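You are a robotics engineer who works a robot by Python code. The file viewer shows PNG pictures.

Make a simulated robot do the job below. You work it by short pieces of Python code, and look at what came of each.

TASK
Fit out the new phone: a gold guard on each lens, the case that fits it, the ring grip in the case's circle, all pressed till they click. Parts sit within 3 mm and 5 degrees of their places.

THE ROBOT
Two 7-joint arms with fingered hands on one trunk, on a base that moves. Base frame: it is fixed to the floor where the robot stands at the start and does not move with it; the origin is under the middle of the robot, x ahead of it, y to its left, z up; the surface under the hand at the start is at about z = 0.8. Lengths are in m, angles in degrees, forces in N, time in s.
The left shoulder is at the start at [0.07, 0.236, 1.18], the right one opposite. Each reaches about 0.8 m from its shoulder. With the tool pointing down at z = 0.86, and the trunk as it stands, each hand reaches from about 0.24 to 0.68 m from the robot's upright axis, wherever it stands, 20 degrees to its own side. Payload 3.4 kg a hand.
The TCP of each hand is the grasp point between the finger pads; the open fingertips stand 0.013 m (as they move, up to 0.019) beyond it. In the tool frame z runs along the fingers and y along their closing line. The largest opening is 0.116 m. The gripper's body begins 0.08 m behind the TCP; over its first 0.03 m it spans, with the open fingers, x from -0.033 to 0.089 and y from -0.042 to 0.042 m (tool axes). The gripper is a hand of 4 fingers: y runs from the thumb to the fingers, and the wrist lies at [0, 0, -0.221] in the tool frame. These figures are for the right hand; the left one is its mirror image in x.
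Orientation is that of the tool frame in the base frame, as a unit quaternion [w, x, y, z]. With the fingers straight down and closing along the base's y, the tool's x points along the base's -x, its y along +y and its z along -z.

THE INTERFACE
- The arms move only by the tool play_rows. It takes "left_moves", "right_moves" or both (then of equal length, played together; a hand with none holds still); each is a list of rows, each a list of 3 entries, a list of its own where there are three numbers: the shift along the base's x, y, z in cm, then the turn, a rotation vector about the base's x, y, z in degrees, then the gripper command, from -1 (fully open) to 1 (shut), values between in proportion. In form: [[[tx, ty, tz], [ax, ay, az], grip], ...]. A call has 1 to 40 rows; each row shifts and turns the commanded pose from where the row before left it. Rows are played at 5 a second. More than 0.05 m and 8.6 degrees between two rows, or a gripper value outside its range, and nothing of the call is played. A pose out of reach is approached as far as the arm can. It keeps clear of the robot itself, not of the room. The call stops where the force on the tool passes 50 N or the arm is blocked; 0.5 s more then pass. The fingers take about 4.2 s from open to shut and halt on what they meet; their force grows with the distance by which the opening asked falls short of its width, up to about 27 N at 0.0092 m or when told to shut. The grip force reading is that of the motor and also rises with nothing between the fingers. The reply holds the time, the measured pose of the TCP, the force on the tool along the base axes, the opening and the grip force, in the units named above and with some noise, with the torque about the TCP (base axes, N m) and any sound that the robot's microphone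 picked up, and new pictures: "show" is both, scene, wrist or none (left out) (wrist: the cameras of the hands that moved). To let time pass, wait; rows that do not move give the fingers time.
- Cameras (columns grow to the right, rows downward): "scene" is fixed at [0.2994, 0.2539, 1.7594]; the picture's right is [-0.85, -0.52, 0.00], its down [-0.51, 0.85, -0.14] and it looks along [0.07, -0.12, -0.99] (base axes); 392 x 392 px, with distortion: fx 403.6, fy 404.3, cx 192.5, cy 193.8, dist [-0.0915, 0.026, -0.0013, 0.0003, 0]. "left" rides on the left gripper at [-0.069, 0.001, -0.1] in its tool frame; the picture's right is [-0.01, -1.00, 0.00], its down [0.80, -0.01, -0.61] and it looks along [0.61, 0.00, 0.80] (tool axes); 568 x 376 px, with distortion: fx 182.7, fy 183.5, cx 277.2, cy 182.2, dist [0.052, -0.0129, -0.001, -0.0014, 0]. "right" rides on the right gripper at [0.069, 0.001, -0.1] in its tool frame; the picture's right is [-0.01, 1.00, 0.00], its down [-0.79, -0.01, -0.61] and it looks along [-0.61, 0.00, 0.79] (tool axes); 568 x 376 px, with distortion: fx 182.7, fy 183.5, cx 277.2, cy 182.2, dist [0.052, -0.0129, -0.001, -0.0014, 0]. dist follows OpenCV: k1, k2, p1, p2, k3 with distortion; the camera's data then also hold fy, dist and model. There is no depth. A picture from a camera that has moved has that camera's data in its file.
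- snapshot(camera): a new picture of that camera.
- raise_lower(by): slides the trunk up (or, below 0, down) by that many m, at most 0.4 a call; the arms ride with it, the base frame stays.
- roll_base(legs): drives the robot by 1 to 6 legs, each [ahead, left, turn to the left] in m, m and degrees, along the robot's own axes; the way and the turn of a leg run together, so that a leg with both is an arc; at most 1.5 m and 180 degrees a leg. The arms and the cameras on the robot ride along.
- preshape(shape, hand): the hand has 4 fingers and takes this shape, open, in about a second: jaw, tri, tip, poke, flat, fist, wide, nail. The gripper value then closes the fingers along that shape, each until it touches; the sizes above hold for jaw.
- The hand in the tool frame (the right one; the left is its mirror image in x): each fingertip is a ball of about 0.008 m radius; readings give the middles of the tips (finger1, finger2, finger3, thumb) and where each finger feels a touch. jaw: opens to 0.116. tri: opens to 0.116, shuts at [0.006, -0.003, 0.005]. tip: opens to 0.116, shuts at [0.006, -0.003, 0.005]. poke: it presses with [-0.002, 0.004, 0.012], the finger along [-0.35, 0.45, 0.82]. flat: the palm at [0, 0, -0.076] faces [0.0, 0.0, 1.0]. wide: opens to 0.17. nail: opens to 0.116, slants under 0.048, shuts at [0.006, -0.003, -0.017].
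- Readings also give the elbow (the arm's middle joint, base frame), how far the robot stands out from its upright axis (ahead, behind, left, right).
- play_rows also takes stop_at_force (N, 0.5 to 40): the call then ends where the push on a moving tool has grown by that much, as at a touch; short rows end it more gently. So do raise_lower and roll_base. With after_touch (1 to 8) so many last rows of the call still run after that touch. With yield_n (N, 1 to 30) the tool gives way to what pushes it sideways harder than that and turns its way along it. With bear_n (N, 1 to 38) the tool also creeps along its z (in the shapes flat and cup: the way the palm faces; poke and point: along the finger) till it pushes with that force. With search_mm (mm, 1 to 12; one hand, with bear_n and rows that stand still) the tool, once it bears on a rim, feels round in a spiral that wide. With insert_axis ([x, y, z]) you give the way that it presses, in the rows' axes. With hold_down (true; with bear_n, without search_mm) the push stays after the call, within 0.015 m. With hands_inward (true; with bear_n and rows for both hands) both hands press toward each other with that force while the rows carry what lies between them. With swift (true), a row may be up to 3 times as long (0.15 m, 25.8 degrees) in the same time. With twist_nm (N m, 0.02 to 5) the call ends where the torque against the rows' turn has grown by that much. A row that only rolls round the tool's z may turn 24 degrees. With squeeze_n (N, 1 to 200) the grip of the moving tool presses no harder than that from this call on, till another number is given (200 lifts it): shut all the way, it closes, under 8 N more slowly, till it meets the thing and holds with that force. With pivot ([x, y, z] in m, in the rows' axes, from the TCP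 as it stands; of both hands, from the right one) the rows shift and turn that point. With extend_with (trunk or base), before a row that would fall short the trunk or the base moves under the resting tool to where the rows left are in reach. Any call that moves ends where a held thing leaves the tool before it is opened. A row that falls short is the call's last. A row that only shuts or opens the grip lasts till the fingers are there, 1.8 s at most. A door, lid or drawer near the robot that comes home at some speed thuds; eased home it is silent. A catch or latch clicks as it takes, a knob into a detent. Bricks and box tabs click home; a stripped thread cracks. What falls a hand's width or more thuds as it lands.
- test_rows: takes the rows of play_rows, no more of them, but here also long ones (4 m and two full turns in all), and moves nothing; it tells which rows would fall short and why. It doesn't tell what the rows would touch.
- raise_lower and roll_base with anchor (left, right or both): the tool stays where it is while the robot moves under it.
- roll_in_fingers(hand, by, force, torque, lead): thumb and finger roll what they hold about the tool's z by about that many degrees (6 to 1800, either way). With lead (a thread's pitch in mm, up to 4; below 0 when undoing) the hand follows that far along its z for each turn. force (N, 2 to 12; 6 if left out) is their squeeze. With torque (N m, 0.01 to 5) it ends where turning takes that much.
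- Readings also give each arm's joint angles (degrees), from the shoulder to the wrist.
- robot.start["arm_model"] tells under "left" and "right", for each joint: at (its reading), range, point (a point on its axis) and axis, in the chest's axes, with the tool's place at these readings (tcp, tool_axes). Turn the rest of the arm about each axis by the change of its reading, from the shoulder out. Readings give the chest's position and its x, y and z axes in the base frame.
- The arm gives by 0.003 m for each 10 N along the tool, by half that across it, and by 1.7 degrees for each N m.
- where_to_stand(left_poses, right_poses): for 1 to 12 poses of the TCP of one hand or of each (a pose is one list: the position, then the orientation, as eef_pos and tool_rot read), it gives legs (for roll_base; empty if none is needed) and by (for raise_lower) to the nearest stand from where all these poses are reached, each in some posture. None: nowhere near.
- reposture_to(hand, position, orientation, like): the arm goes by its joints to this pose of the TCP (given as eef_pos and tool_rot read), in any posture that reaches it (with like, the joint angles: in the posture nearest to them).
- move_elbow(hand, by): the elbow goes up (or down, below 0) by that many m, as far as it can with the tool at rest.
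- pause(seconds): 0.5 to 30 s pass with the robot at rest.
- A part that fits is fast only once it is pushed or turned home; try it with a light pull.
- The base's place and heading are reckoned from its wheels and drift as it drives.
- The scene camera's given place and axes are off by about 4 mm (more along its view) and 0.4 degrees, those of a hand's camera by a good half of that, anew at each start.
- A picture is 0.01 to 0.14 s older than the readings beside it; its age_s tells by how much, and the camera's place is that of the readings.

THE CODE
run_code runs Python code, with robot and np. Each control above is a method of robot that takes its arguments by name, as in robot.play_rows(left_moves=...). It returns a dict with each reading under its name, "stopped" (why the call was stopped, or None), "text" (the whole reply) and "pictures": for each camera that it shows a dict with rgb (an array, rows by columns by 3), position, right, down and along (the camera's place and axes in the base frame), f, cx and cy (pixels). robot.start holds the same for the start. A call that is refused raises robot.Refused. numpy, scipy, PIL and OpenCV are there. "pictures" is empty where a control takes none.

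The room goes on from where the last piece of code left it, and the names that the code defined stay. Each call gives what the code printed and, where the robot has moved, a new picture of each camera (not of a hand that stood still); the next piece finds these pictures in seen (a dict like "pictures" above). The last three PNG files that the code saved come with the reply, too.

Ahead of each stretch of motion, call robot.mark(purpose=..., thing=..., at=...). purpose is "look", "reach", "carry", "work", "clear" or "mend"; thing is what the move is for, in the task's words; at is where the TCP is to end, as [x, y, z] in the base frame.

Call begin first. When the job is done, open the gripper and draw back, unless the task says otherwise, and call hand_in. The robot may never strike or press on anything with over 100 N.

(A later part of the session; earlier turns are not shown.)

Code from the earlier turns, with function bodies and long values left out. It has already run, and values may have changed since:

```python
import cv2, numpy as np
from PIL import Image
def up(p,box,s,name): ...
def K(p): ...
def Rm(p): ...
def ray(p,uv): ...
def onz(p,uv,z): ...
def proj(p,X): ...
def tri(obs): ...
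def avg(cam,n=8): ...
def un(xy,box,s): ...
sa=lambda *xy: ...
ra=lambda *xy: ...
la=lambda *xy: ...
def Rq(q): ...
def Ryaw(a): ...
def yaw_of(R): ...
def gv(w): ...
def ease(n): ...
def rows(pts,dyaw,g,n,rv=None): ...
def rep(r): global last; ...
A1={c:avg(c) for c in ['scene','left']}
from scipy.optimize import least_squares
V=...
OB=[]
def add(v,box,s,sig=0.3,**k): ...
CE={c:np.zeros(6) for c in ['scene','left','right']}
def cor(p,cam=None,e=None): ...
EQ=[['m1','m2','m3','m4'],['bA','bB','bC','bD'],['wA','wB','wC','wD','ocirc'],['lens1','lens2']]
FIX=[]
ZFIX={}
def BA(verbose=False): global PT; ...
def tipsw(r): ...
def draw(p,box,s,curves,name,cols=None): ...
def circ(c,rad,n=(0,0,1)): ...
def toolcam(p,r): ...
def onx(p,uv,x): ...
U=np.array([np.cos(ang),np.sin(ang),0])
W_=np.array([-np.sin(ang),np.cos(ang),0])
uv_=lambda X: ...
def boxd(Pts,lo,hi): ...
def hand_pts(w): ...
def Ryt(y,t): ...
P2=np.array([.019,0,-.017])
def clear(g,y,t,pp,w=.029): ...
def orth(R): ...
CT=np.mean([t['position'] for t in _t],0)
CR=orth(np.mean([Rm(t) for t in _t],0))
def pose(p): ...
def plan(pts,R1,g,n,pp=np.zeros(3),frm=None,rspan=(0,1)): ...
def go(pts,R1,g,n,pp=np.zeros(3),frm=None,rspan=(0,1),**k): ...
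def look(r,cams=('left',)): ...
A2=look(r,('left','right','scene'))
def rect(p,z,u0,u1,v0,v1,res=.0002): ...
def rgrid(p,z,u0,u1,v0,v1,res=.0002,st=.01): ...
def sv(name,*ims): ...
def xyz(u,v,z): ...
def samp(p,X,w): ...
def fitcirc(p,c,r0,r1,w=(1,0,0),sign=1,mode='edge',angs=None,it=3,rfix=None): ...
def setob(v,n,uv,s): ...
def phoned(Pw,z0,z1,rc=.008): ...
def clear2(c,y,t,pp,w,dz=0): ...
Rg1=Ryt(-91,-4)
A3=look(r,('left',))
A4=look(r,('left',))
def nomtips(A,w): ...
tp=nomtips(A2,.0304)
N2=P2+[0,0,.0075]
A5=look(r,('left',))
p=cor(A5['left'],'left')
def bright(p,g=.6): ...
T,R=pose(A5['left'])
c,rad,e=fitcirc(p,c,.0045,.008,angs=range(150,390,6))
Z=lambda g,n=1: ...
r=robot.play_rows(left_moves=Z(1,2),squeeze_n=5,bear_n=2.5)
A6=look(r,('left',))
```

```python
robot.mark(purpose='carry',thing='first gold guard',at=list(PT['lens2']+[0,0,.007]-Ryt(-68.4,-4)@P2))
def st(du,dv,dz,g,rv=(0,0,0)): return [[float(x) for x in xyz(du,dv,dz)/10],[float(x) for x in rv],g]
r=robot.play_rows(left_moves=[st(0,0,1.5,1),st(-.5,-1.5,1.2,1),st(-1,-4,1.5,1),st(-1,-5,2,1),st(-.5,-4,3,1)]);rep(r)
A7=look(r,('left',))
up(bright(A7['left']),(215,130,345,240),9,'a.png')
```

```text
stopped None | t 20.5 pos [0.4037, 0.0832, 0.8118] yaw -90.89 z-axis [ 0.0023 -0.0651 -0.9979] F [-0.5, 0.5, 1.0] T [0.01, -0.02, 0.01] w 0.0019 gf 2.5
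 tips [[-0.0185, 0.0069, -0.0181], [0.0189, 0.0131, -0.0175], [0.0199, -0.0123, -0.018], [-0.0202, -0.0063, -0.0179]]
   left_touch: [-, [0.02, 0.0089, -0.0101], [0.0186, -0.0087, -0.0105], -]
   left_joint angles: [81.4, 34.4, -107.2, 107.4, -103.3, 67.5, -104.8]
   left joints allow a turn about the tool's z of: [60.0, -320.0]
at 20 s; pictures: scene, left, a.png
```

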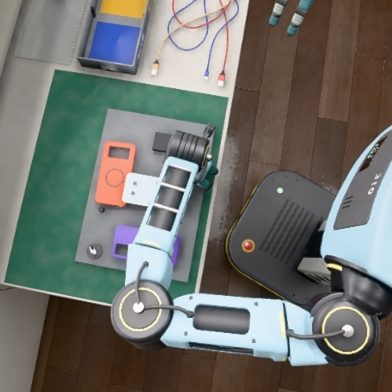

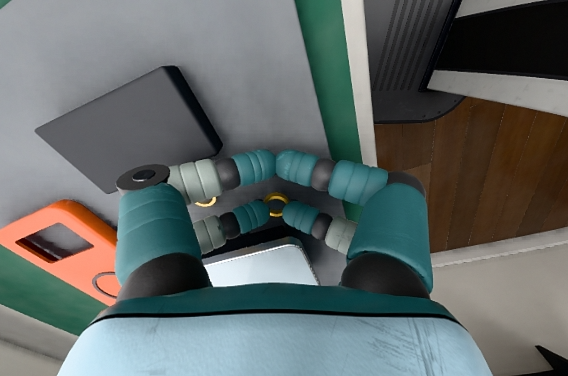

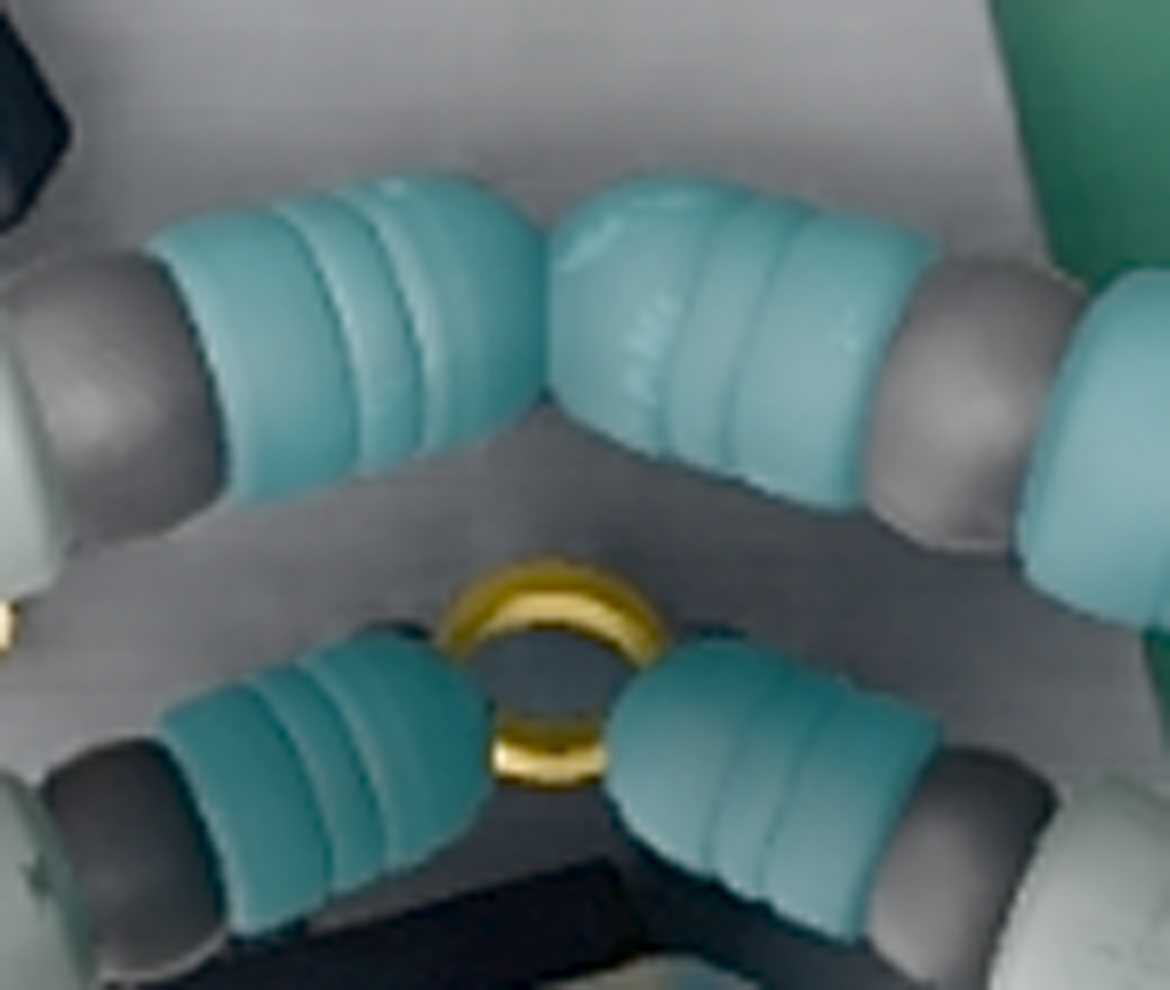

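```python
GP=np.array([.019,0,-.0108])
robot.mark(purpose='carry',thing='first gold guard',at=list(PT['lens1']+[0,0,.001]-Rg1@GP))
T,R=pose(A7['left']);print(uv_(T+R@GP))
r=go([xyz(.416,-.058,.846),xyz(.44,-.052,.866),xyz(.49,-.028,.871),PT['lens1']+[0,0,.026]],Rg1,1,15,GP,frm=(T,Rg1))
A8=look(r,('left','right'))
up(A8['left'],(215,130,345,240),9,'a.png')
sv('c.png',rgrid(cor(A8['left'],'left'),.839,.49,.57,-.05,.04,.0001,.005))
```

```text
[ 0.415  -0.055   0.8214]
stopped None | t 24.1 pos [0.4948, 0.1619, 0.8537] yaw -90.90 z-axis [-0.0034 -0.0707 -0.9975] F [-0.7, 0.3, 0.2] T [0.02, 0.03, 0.01] w 0.0019 gf 3.3
 tips [[-0.0185, 0.0069, -0.0181], [0.0189, 0.0131, -0.0175], [0.0199, -0.0123, -0.018], [-0.0202, -0.0063, -0.0179]]
   left_touch: [-, [0.0204, 0.0094, -0.0093], [0.0187, -0.0092, -0.01], -]
   left_joint angles: [85.1, 41.3, -101.8, 93.3, -92.3, 72.0, -128.6]
   left joints allow a turn about the tool's z of: [40.0, -300.0]
 aim [0.4972 0.1635 0.8558]
at 24 s; pictures: scene, left, a.png, c.png
```

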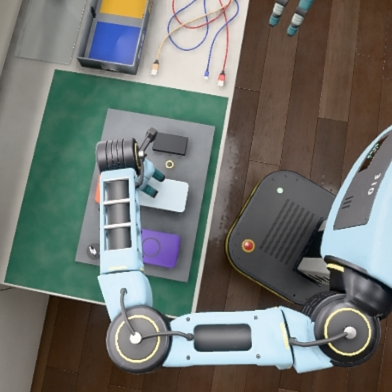

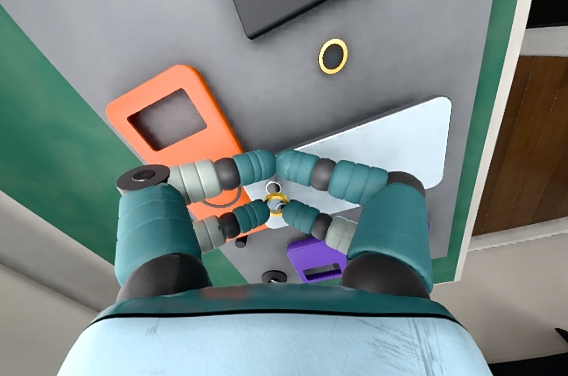

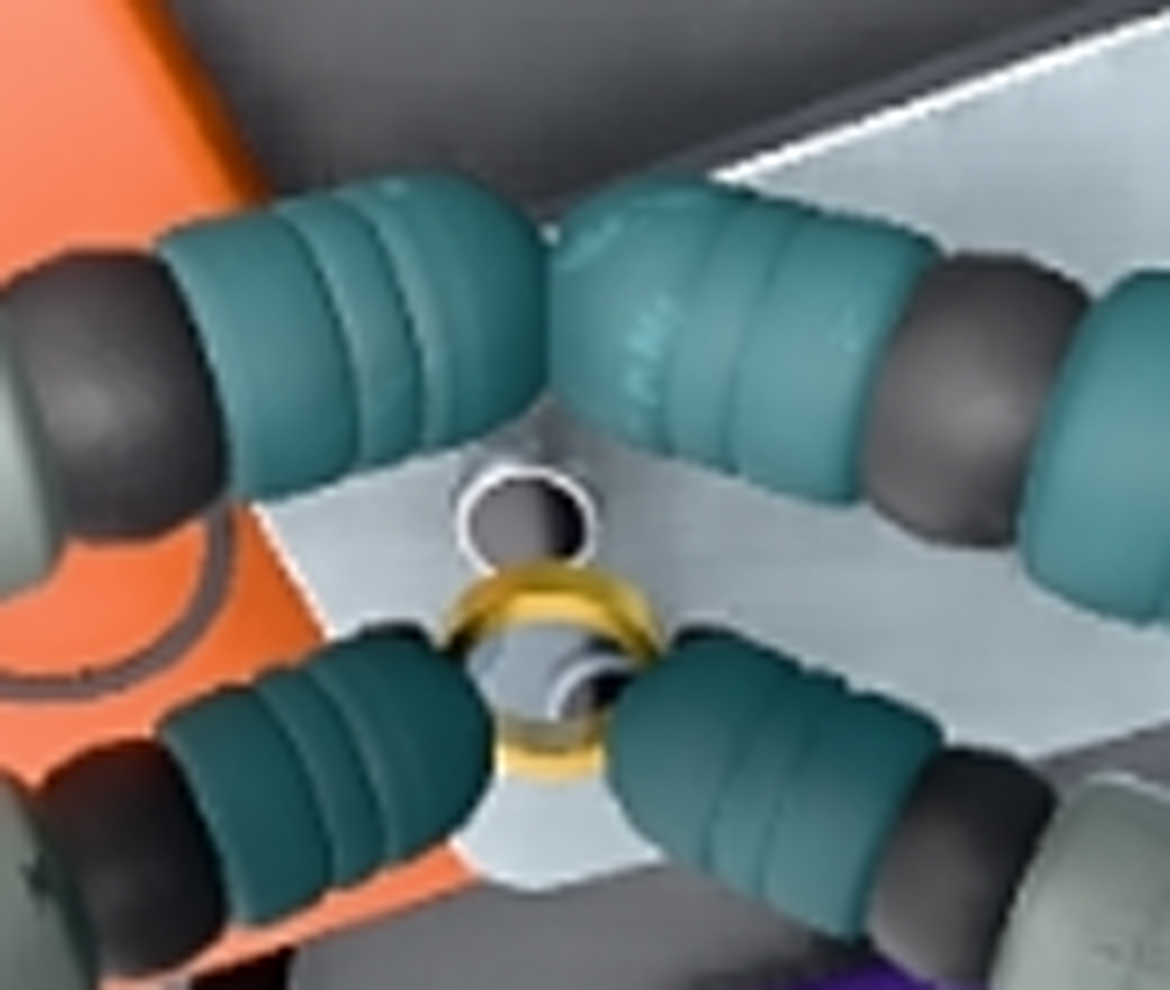

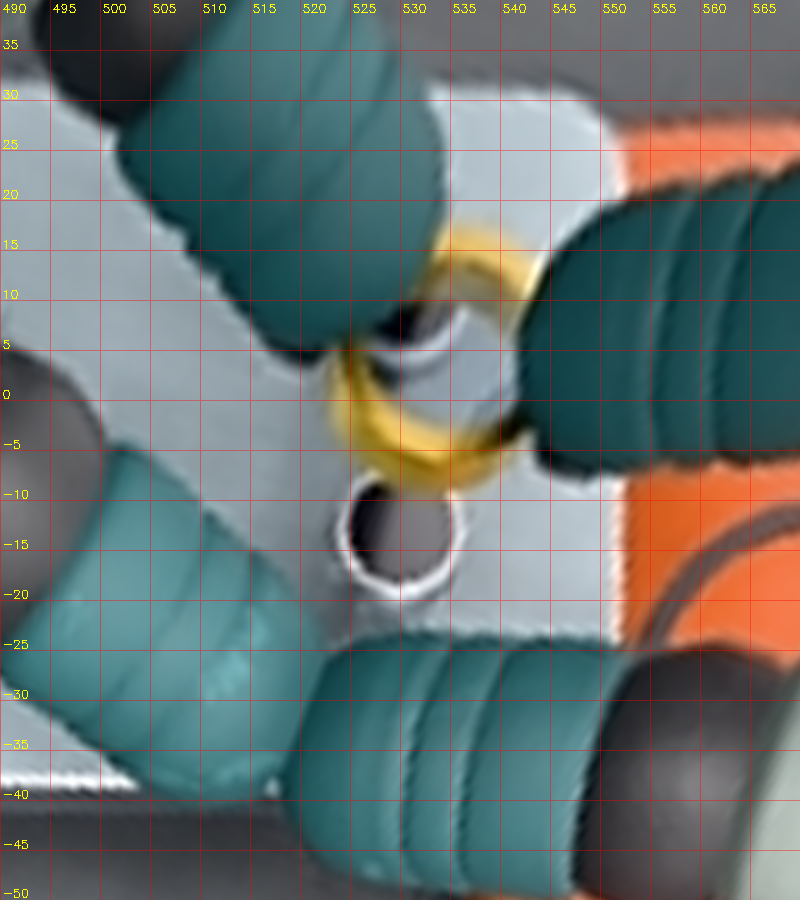

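```python
V['l8']=('left',A8['left'])
p=cor(A8['left'],'left')
c,rad,e=fitcirc(p,PT['lens1'],.004,.008,w=(.33,.33,.33),mode='ridge',angs=range(130,390,6));print('lens',uv_(c),rad,e);setob('l8','lens1',proj(p,c),.15)
c,rad,e=fitcirc(p,PT['g2'],.0045,.008);print('g2',uv_(c),rad,e,uv_(PT['g2']));setob('l8','g2',proj(p,c),.15)
up(A8['left'],(95,0,295,170),6,'b.png')
def held(A,c0,dz=0,angs=None):
    p=cor(A['left'],'left');T,R=pose(A['left']);a0=np.degrees(np.arctan2(R[:,0]@W_,R[:,0]@U))
    return p,T,R,T+R@c0
p,T,R,g=held(A8,GP)
p7,T7,R7,g7=held(A7,GP)
draw(p,(255,178,300,222),22,[circ(g,.00685),circ(g,.0094),circ(g-[0,0,.004],.0094),circ(g-[0,0,.004],.00685)],'a.png',[(255,0,0)]*2+[(0,0,255)]*2)
draw(bright(p7),(255,178,300,222),22,[circ(g7,.00685),circ(g7,.0094),circ(g7-[0,0,.004],.0094),circ(g7-[0,0,.004],.00685)],'c.png',[(255,0,0)]*2+[(0,0,255)]*2)
p2=cor(A2['left'],'left');g=PT['g2']
draw(p2,(140,90,190,135),22,[circ(g,.00685),circ(g,.0094),circ(g-[0,0,.004],.0094),circ(g-[0,0,.004],.00685)],'d.png',[(255,0,0)]*2+[(0,0,255)]*2)
sv('e.png',np.array(Image.open('a.png')),np.array(Image.open('c.png')));up(A8['left'],(95,0,295,170),6,'b.png')
```

```text
lens [ 0.53   -0.0131  0.8392] 0.0059746129976172265 7.366607464148398e-05
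g2 [ 0.4609 -0.0783  0.8124] 0.006802277223113314 5.8165047891607126e-05 [ 0.4623 -0.0764  0.8124]
at 24 s; pictures: d.png, e.png, b.png
```

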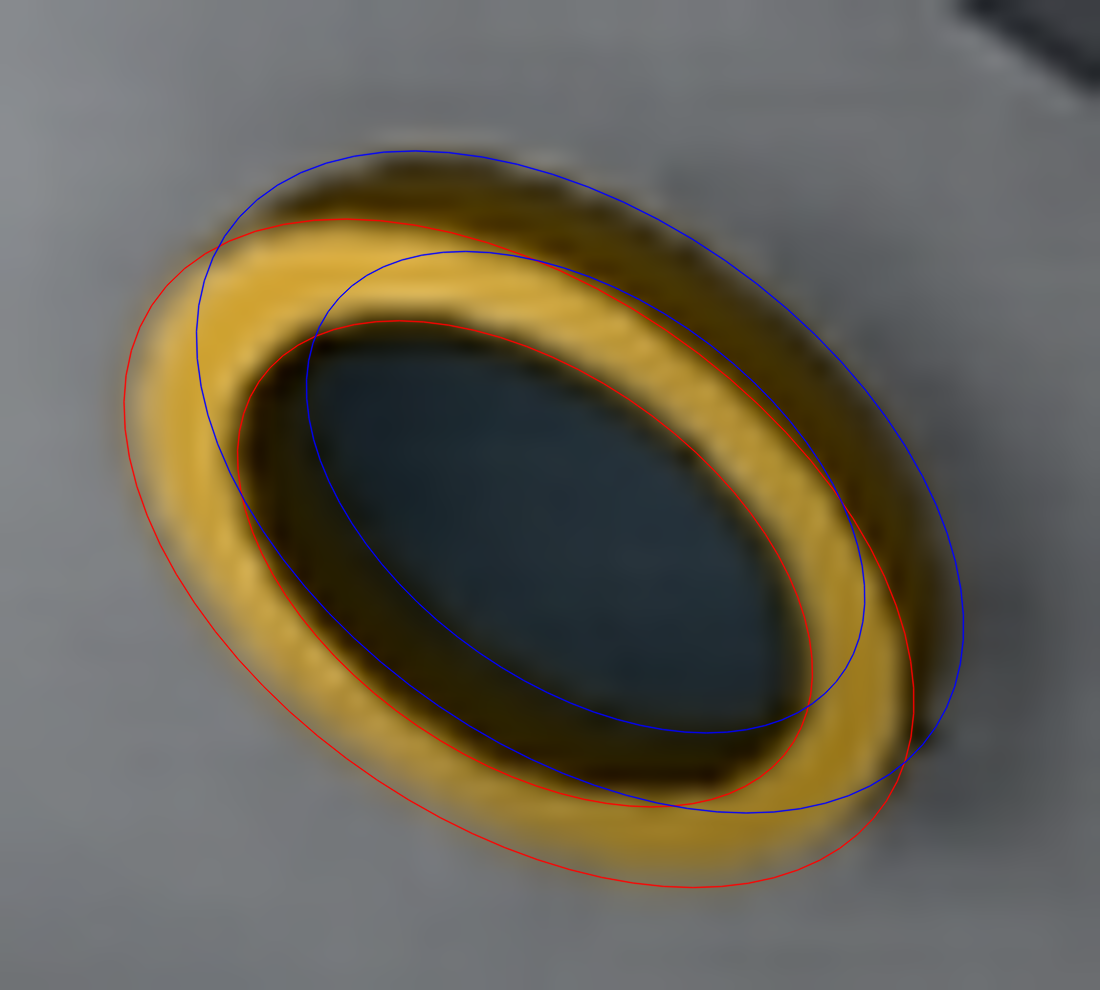

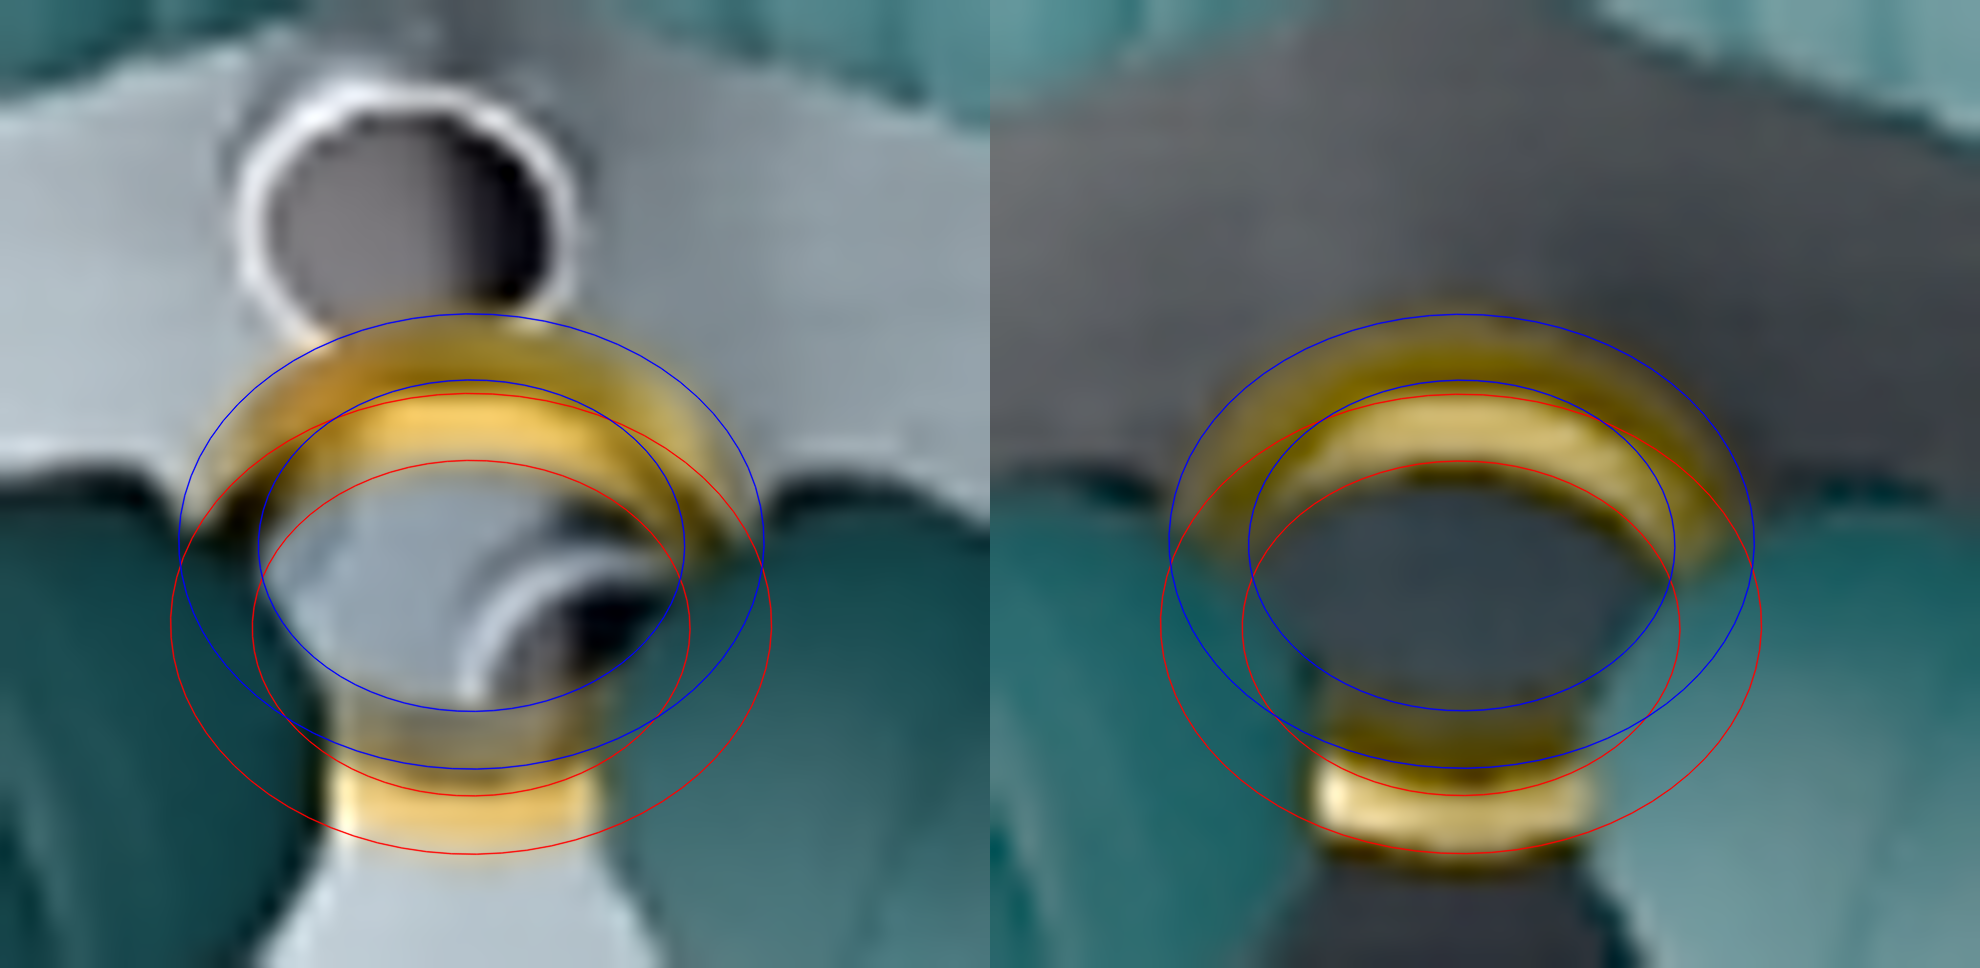

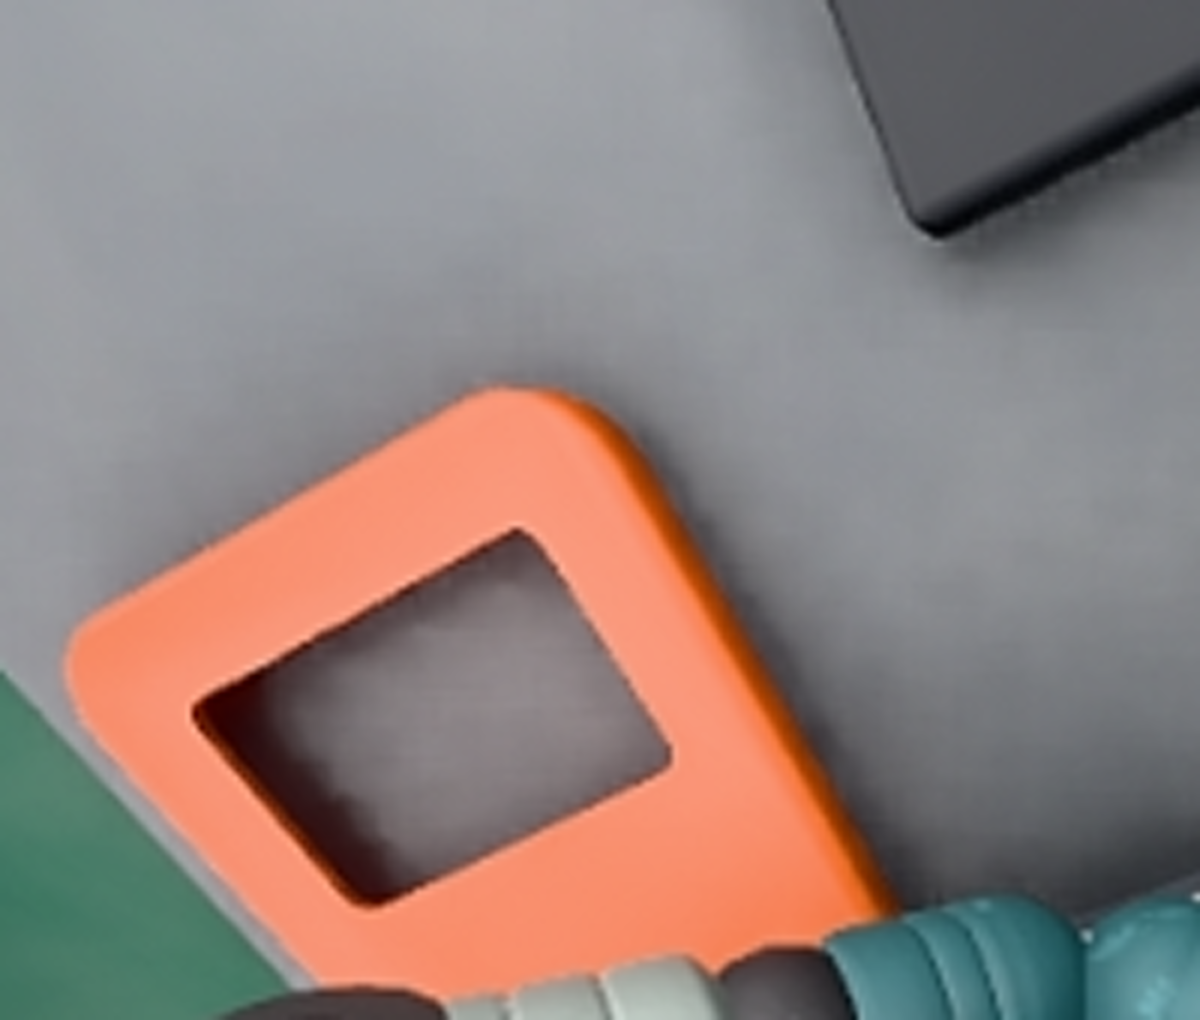

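```python
add('l8',(95,0),6,.6,wA=(187,711),wB=(524,523),wC=(681,763),wD=(367,914),bD=(922,226))
DS=np.array([.0008]*3+[.003]*3)
def BA(verbose=False):
    global PT,CV
    names=sorted({o[1] for o in OB}); cams=list(CE); vs=list(V)
    X0=[PT[m] if m in PT else tri([(V[v][1],uv) for v,n,uv,s in OB if n==m])[0] for m in names]
    def f(x):
        global CV
        E={c:x[6*i:6*i+6] for i,c in enumerate(cams)}; D=x[18:18+6*len(vs)].reshape(-1,6); X=dict(zip(names,x[18+6*len(vs):].reshape(-1,3)))
        CV=C={v:cor(V[v][1],e=E[V[v][0]]+D[i]) for i,v in enumerate(vs)}
        res=[(proj(C[v],X[n])-uv)/s for v,n,uv,s in OB]
        res+=[(proj(cor(V[v][1],e=E[V[v][0]]),W)-uv)/s for v,W,uv,s in FIX]
        for c in cams: res.append(E[c]/(np.array([.003,.003,.006,.005,.005,.005])*(1 if c=='scene' else .6)))
        res.append((D/DS).ravel())
        for g in EQ: res.append(np.array([(X[a][2]-X[g[0]][2])/.0002 for a in g[1:]]))
        for n,(z,s) in ZFIX.items(): res.append([(X[n][2]-z)/s])
        return np.concatenate(res)
    s=least_squares(f,np.r_[np.zeros(18+6*len(vs)),np.ravel(X0)],x_scale=.001,loss='soft_l1');f(s.x)
    sd=np.sqrt(np.diag(np.linalg.inv(s.jac.T@s.jac)))
    for i,c in enumerate(cams): CE[c]=s.x[6*i:6*i+6]; print(c,CE[c],sd[6*i:6*i+6])
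    PT=dict(zip(names,s.x[18+6*len(vs):].reshape(-1,3)))
    for n,d in zip(names,sd[18+6*len(vs):].reshape(-1,3)): print(n,uv_(PT[n]),d)
    for i,v in enumerate(vs): print(v,s.x[18+6*i:24+6*i])
    print('cost',s.cost,len(OB))
def inview(v,X):
    a=CV[v];b=cor(V[v][1],V[v][0]);return b['position']+Rm(b)@(Rm(a).T@(X-a['position']))
EQ.append(['g1','g2','g1b']);ZFIX['g2']=(.812,.0007)
BA()
print(uv_(inview('l8',PT['lens1'])),uv_(inview('l8',PT['lens2'])))
p,T,R,g=held(A8,GP);print(uv_(g))
draw(p,(255,178,300,222),22,[circ(g,.00685),circ(g,.0092),circ(g-[0,0,.004],.0092),circ(g-[0,0,.004],.00685),circ(inview('l8',PT['lens1']),.006),circ(inview('l8',PT['lens2']),.006)],'a.png',[(255,0,0)]*2+[(0,0,255)]*4)
```

```text
scene [ 0.0004 -0.0008  0.0017  0.0038  0.0008  0.0018] [0.0026 0.0029 0.0037 0.0039 0.0034 0.0036]
left [-0.0012  0.     -0.0009 -0.0024  0.0018 -0.0011] [0.0004 0.0004 0.0007 0.0029 0.0026 0.0022]
right [ 0.0012 -0.0004 -0.0041  0.0008 -0.0011  0.0013] [0.0014 0.0013 0.0018 0.0027 0.0026 0.0026]
bA [ 0.5069 -0.1472  0.8223] [0.0008 0.0007 0.0009]
bB [ 0.4293 -0.1467  0.8224] [0.0005 0.0006 0.0009]
bC [ 0.4302 -0.104   0.8223] [0.0005 0.0006 0.0009]
bD [ 0.5075 -0.1047  0.8223] [0.0006 0.0007 0.0009]
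g1 [ 0.4027 -0.1082  0.8127] [0.0006 0.0006 0.0008]
g1b [ 0.4172 -0.0409  0.8127] [0.0005 0.0008 0.0008]
g2 [ 0.462  -0.0766  0.8127] [0.0005 0.0007 0.0008]
lens1 [ 0.5302 -0.0125  0.8397] [0.0006 0.0009 0.001 ]
lens2 [0.5304 0.0103 0.8397] [0.0008 0.0009 0.001 ]
m1 [ 0.3689 -0.1895  0.8082] [0.0007 0.0008 0.0011]
m2 [ 0.6372 -0.1918  0.8082] [0.0016 0.0015 0.0011]
m3 [0.641  0.1867 0.8082] [0.0017 0.0018 0.0011]
m4 [0.3726 0.1897 0.8082] [0.0012 0.0012 0.0011]
ocirc [ 0.5832 -0.0207  0.8206] [0.0009 0.001  0.0013]
pcirc [0.4691 0.1242 0.8257] [0.0008 0.001  0.0015]
wA [ 0.6099 -0.0958  0.8205] [0.0012 0.0009 0.0013]
wB [ 0.56   -0.0979  0.8205] [0.0009 0.0008 0.0013]
wC [ 0.5598 -0.0701  0.8205] [0.0009 0.0009 0.0013]
wD [ 0.6095 -0.0678  0.8205] [0.0011 0.001  0.0013]
s0 [ 0.     -0.0001  0.      0.0012  0.0003  0.0006]
r0 [ 0.0001 -0.0001 -0.0002  0.0011 -0.0003  0.0001]
l0 [ 0.0001  0.0001 -0.0001  0.0003  0.002  -0.0002]
l1 [ 0.0002 -0.0001 -0.0011  0.0006  0.002  -0.0011]
r1 [ 0.0001  0.0001  0.0001 -0.0003 -0.0008  0.0012]
l2 [ 0.     -0.      0.0002 -0.0005 -0.0008  0.0001]
l3 [-0.0001 -0.0001  0.0004 -0.0005 -0.0003  0.0007]
l4 [-0.0001 -0.0009  0.0001  0.0007  0.0003 -0.0007]
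l8 [ 0.0001  0.0005  0.0016 -0.0016 -0.0008  0.0006]
cost 29.210469172075452 80
[ 0.5296 -0.0138  0.8406] [0.5298 0.009  0.8405]
[ 0.5269 -0.0143  0.8641]
at 24 s; pictures: a.png
```

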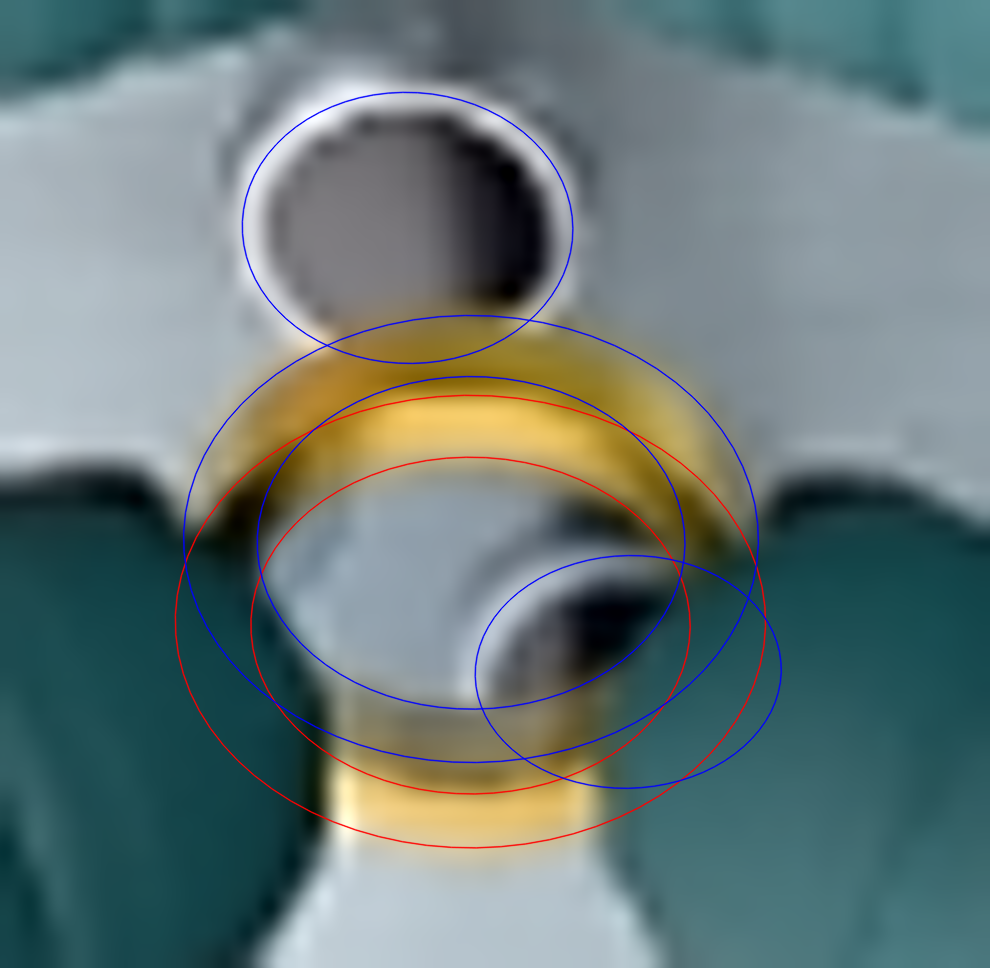

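```python
GP=np.array([.0191,.0001,-.0108])
L1=xyz(.5297,-.0137,.8403)
r=go([L1+[0,0,.015],L1+[0,0,.0062]],Rg1,1,6,GP,frm=(T+R@GP-Rg1@GP,Rg1),stop_at_force=2)
A9=look(r,('left',))
def showg(A,L,name='a.png',box=(255,178,300,222)):
    p,T,R,g=held(A,GP);print('guard',uv_(g))
    draw(p,box,18,[circ(g,.00685),circ(g,.0092),circ(g-[0,0,.004],.0092),circ(L,.006)],'t1.png',[(255,0,0)]*3+[(0,0,255)]*4);up(p,box,18,'t2.png')
    a,b=np.array(Image.open('t1.png')),np.array(Image.open('t2.png'));import os;os.remove('t1.png');os.remove('t2.png');sv(name,a,b)
showg(A9,L1)
```

```text
stopped None | t 25.9 pos [0.4977, 0.1652, 0.8363] yaw -90.89 z-axis [-0.0005 -0.0679 -0.9977] F [-0.2, 0.2, 0.3] T [-0.04, 0.02, -0.01] w 0.0019 gf 3.1
 tips [[-0.0185, 0.0069, -0.0181], [0.0189, 0.0131, -0.0175], [0.0199, -0.0123, -0.018], [-0.0202, -0.0063, -0.0179]]
   left_touch: [-, [0.0204, 0.0095, -0.0104], [0.0184, -0.009, -0.0101], -]
   left_joint angles: [83.2, 40.4, -102.4, 91.0, -93.2, 70.2, -129.7]
   left joints allow a turn about the tool's z of: [40.0, -300.0]
 aim [0.4971 0.1625 0.8371]
guard [ 0.5335 -0.0125  0.8462]
at 26 s; pictures: scene, left, a.png
```

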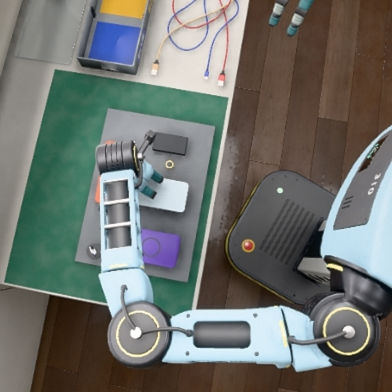

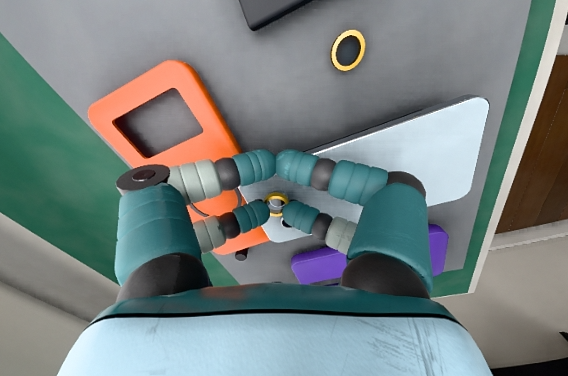

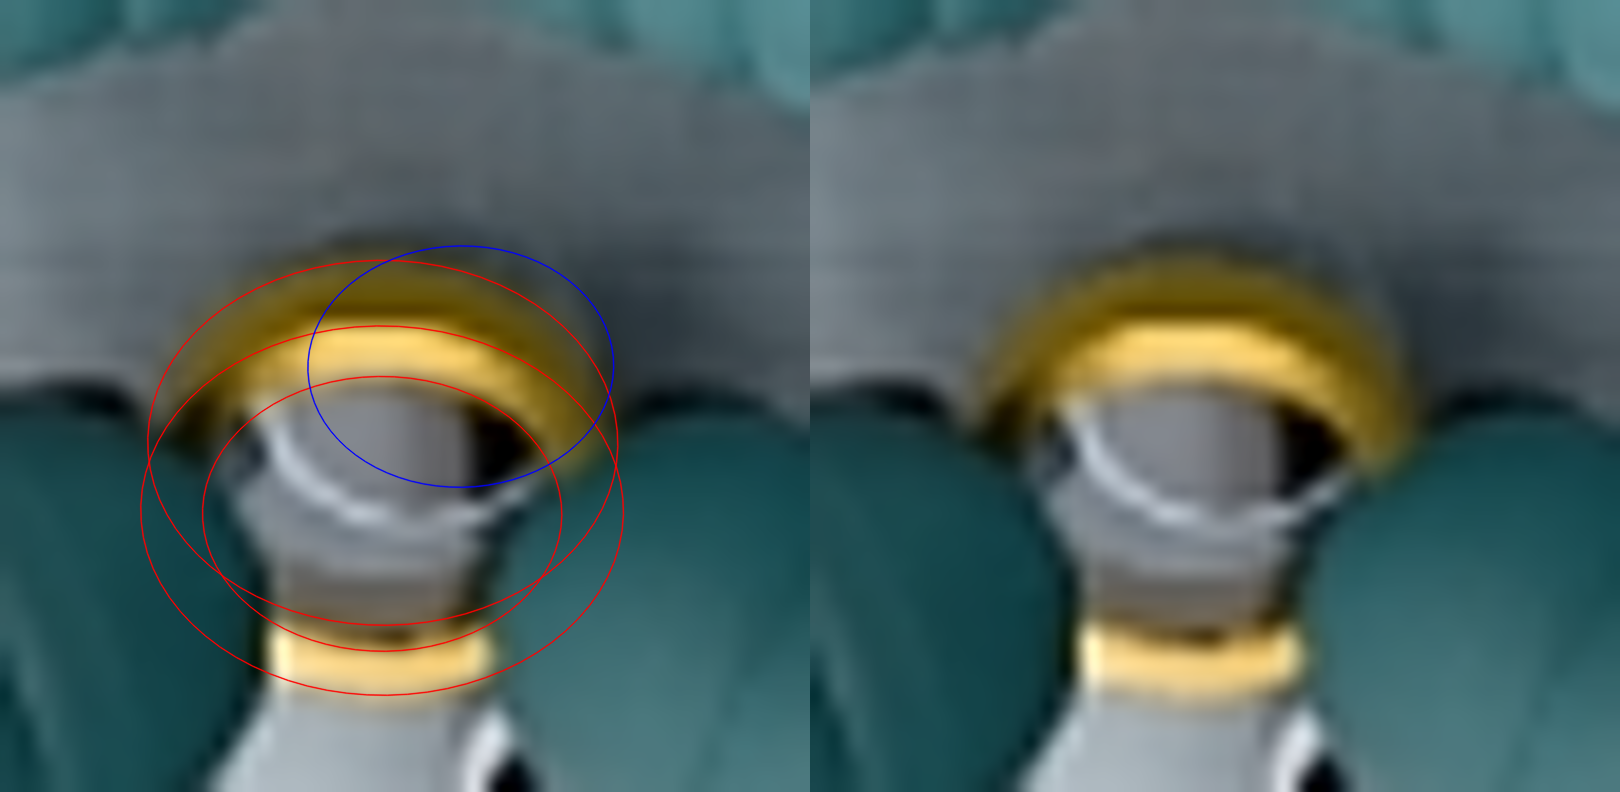

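```python
print(seen['left']['position'],A9['left']['position'])
for i in range(4):
    q=robot.snapshot(camera='left');pp=q['pictures']['left'];print({k:v for k,v in q.items() if k!='pictures'},pp['position'],pp['along'],pp['age_s'])
for A in [A1,A2,A3,A4,A5,A6,A7,A8,A9]:
    t=toolcam(A['left'],A['r']);print(t['position'],t['along'],t['right'])
up(seen['left'],(255,178,300,222),18,'a.png')
```

```text
[0.498  0.102  0.9409] [0.498  0.102  0.9409]
{'stopped': None, 'text': 'taken', 'taken': ''} [0.498  0.102  0.9409] [ 0.0045  0.5514 -0.8343] 0.034
{'stopped': None, 'text': 'taken', 'taken': ''} [0.498  0.102  0.9409] [ 0.0045  0.5514 -0.8343] 0.034
{'stopped': None, 'text': 'taken', 'taken': ''} [0.498  0.102  0.9409] [ 0.0045  0.5514 -0.8343] 0.034
{'stopped': None, 'text': 'taken', 'taken': ''} [0.498  0.102  0.9409] [ 0.0045  0.5514 -0.8343] 0.034
[-0.0703 -0.0013 -0.0997] [ 0.6049 -0.0027  0.7962] [-0.0067 -1.      0.0018]
[-0.0701 -0.0019 -0.101 ] [ 0.6055 -0.0049  0.7958] [-0.0091 -1.      0.0008]
[-0.0724 -0.0006 -0.0999] [ 0.6086 -0.0078  0.7934] [-0.0119 -0.9999 -0.0008]
[-0.0692 -0.0005 -0.0999] [ 0.6052 -0.0064  0.7961] [-0.0097 -1.     -0.0006]
[-0.0704  0.0004 -0.0995] [ 0.6069 -0.0063  0.7948] [-0.0107 -1.      0.0003]
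[-0.0703  0.0004 -0.0995] [ 0.6068 -0.0065  0.7948] [-0.0109 -1.      0.0001]
[-0.0709  0.0013 -0.0998] [ 0.6057 -0.0077  0.7957] [-0.0112 -0.9999 -0.0012]
[-0.071  -0.0011 -0.1005] [ 0.6074 -0.0043  0.7945] [-0.0097 -1.      0.0021]
[-0.0701  0.0013 -0.1001] [ 0.6067 -0.0045  0.795 ] [-0.0084 -1.      0.0006]
at 26 s; pictures: a.png
```

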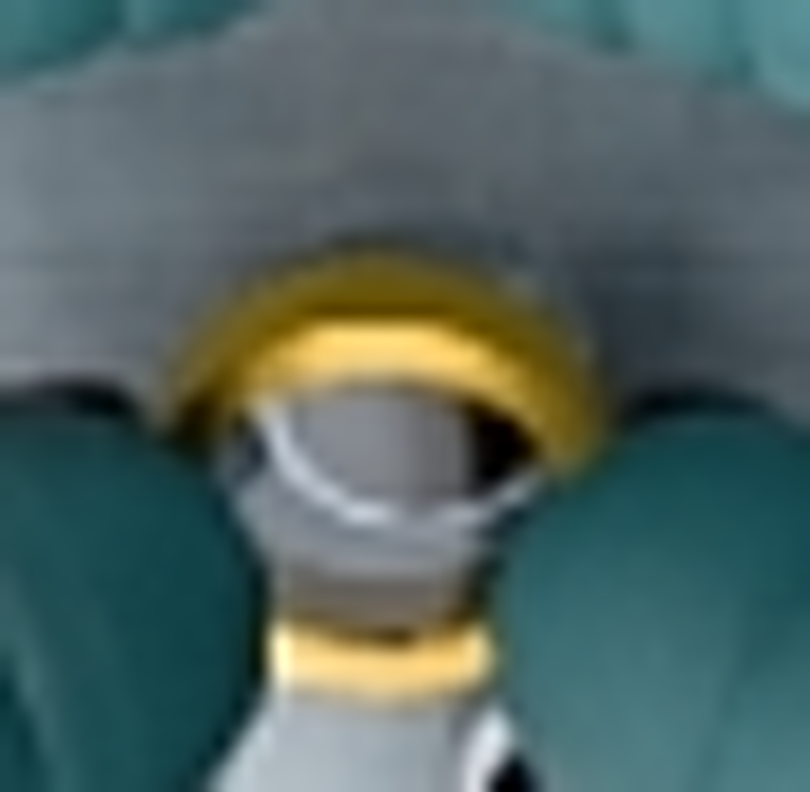

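```python
def sx(dx,dy,dz,g,rv=(0,0,0)): return [[dx/10,dy/10,dz/10],[float(x) for x in rv],g]
_t=[toolcam(A['left'],A['r']) for A in [A1,A2,A3,A4,A5,A7,A8,A9]]
CT0,CR0=CT.copy(),CR.copy()
CTm=np.mean([t['position'] for t in _t],0);CRm=orth(np.mean([Rm(t) for t in _t],0));print(CT0,CTm)
r=robot.play_rows(left_moves=[sx(-.7,-.1,-.6,1),sx(-.4,-.1,-.9,1)],stop_at_force=1.5);rep(r)
A10=look(r,('left',))
p,T,R,g=held(A10,GP);showg(A10,g-[0,0,.0048])
```

```text
[-0.0697 -0.0013 -0.0998] [-0.0706 -0.0003 -0.1001]
stopped None | t 26.6 pos [0.4967, 0.1649, 0.8355] yaw -90.89 z-axis [-0.0005 -0.0679 -0.9977] F [0.0, 0.7, 0.3] T [-0.02, 0.0, 0.0] w 0.0018 gf 3.2
 tips [[-0.0185, 0.0069, -0.0181], [0.0189, 0.0131, -0.0175], [0.0199, -0.0123, -0.018], [-0.0202, -0.0063, -0.0179]]
   left_touch: [-, [0.0202, 0.0082, -0.0088], [0.018, -0.0087, -0.0102], -]
   left_joint angles: [83.1, 40.4, -102.4, 91.3, -93.4, 70.1, -129.4]
   left joints allow a turn about the tool's z of: [40.0, -300.0]
guard [ 0.5308 -0.0127  0.8451]
at 27 s; pictures: scene, a.png
```

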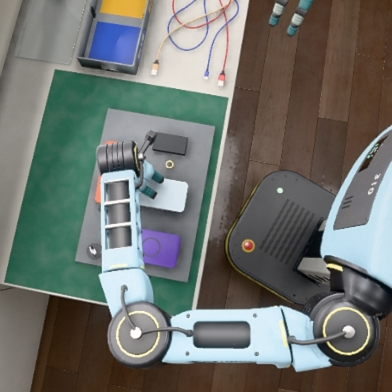

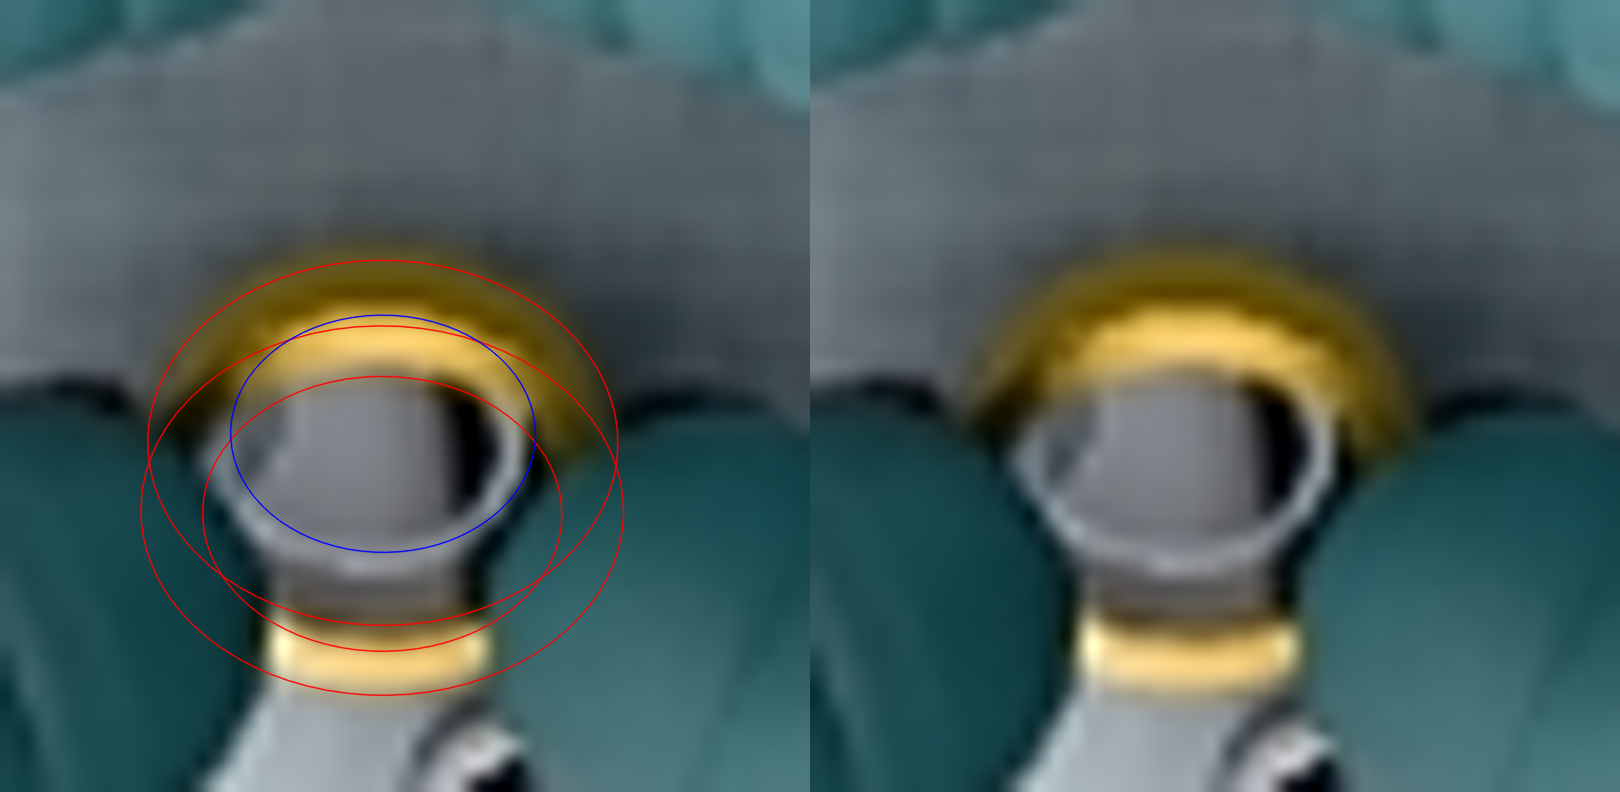

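```python
r=robot.play_rows(left_moves=[sx(.2,0.1,-1.2,1)]+[sx(0,0,-1,1)]*4,stop_at_force=3);rep(r)
A11=look(r,('left',))
p,T,R,g=held(A11,GP);showg(A11,g-[0,0,.001])
```

```text
stopped stopped in row 5 (left hand): the force on the tool changed by as much as was asked; the commanded pose now lies on the row's line, as far along as the tool got | t 28.0 pos [0.4964, 0.1647, 0.8323] yaw -90.90 z-axis [-0.0034 -0.0678 -0.9977] F [0.9, 0.1, 0.5] T [-0.01, -0.01, 0.03] w 0.0019 gf 2.9
 tips [[-0.0185, 0.0069, -0.0181], [0.0189, 0.0131, -0.0175], [0.0199, -0.0123, -0.018], [-0.0202, -0.0063, -0.0179]]
   left_touch: [-, [0.0198, 0.0088, -0.0102], [0.0181, -0.0085, -0.01], -]
   left_joint angles: [82.9, 40.4, -102.5, 91.1, -93.6, 69.9, -129.5]
   left joints allow a turn about the tool's z of: [40.0, -300.0]
   heard: snap
   stopped in row 5 (left hand): the force on the tool changed by as much as was asked; the commanded pose now lies on the row's line, as far along as the tool got
guard [ 0.5316 -0.0127  0.8433]
at 28 s; pictures: scene, a.png
```

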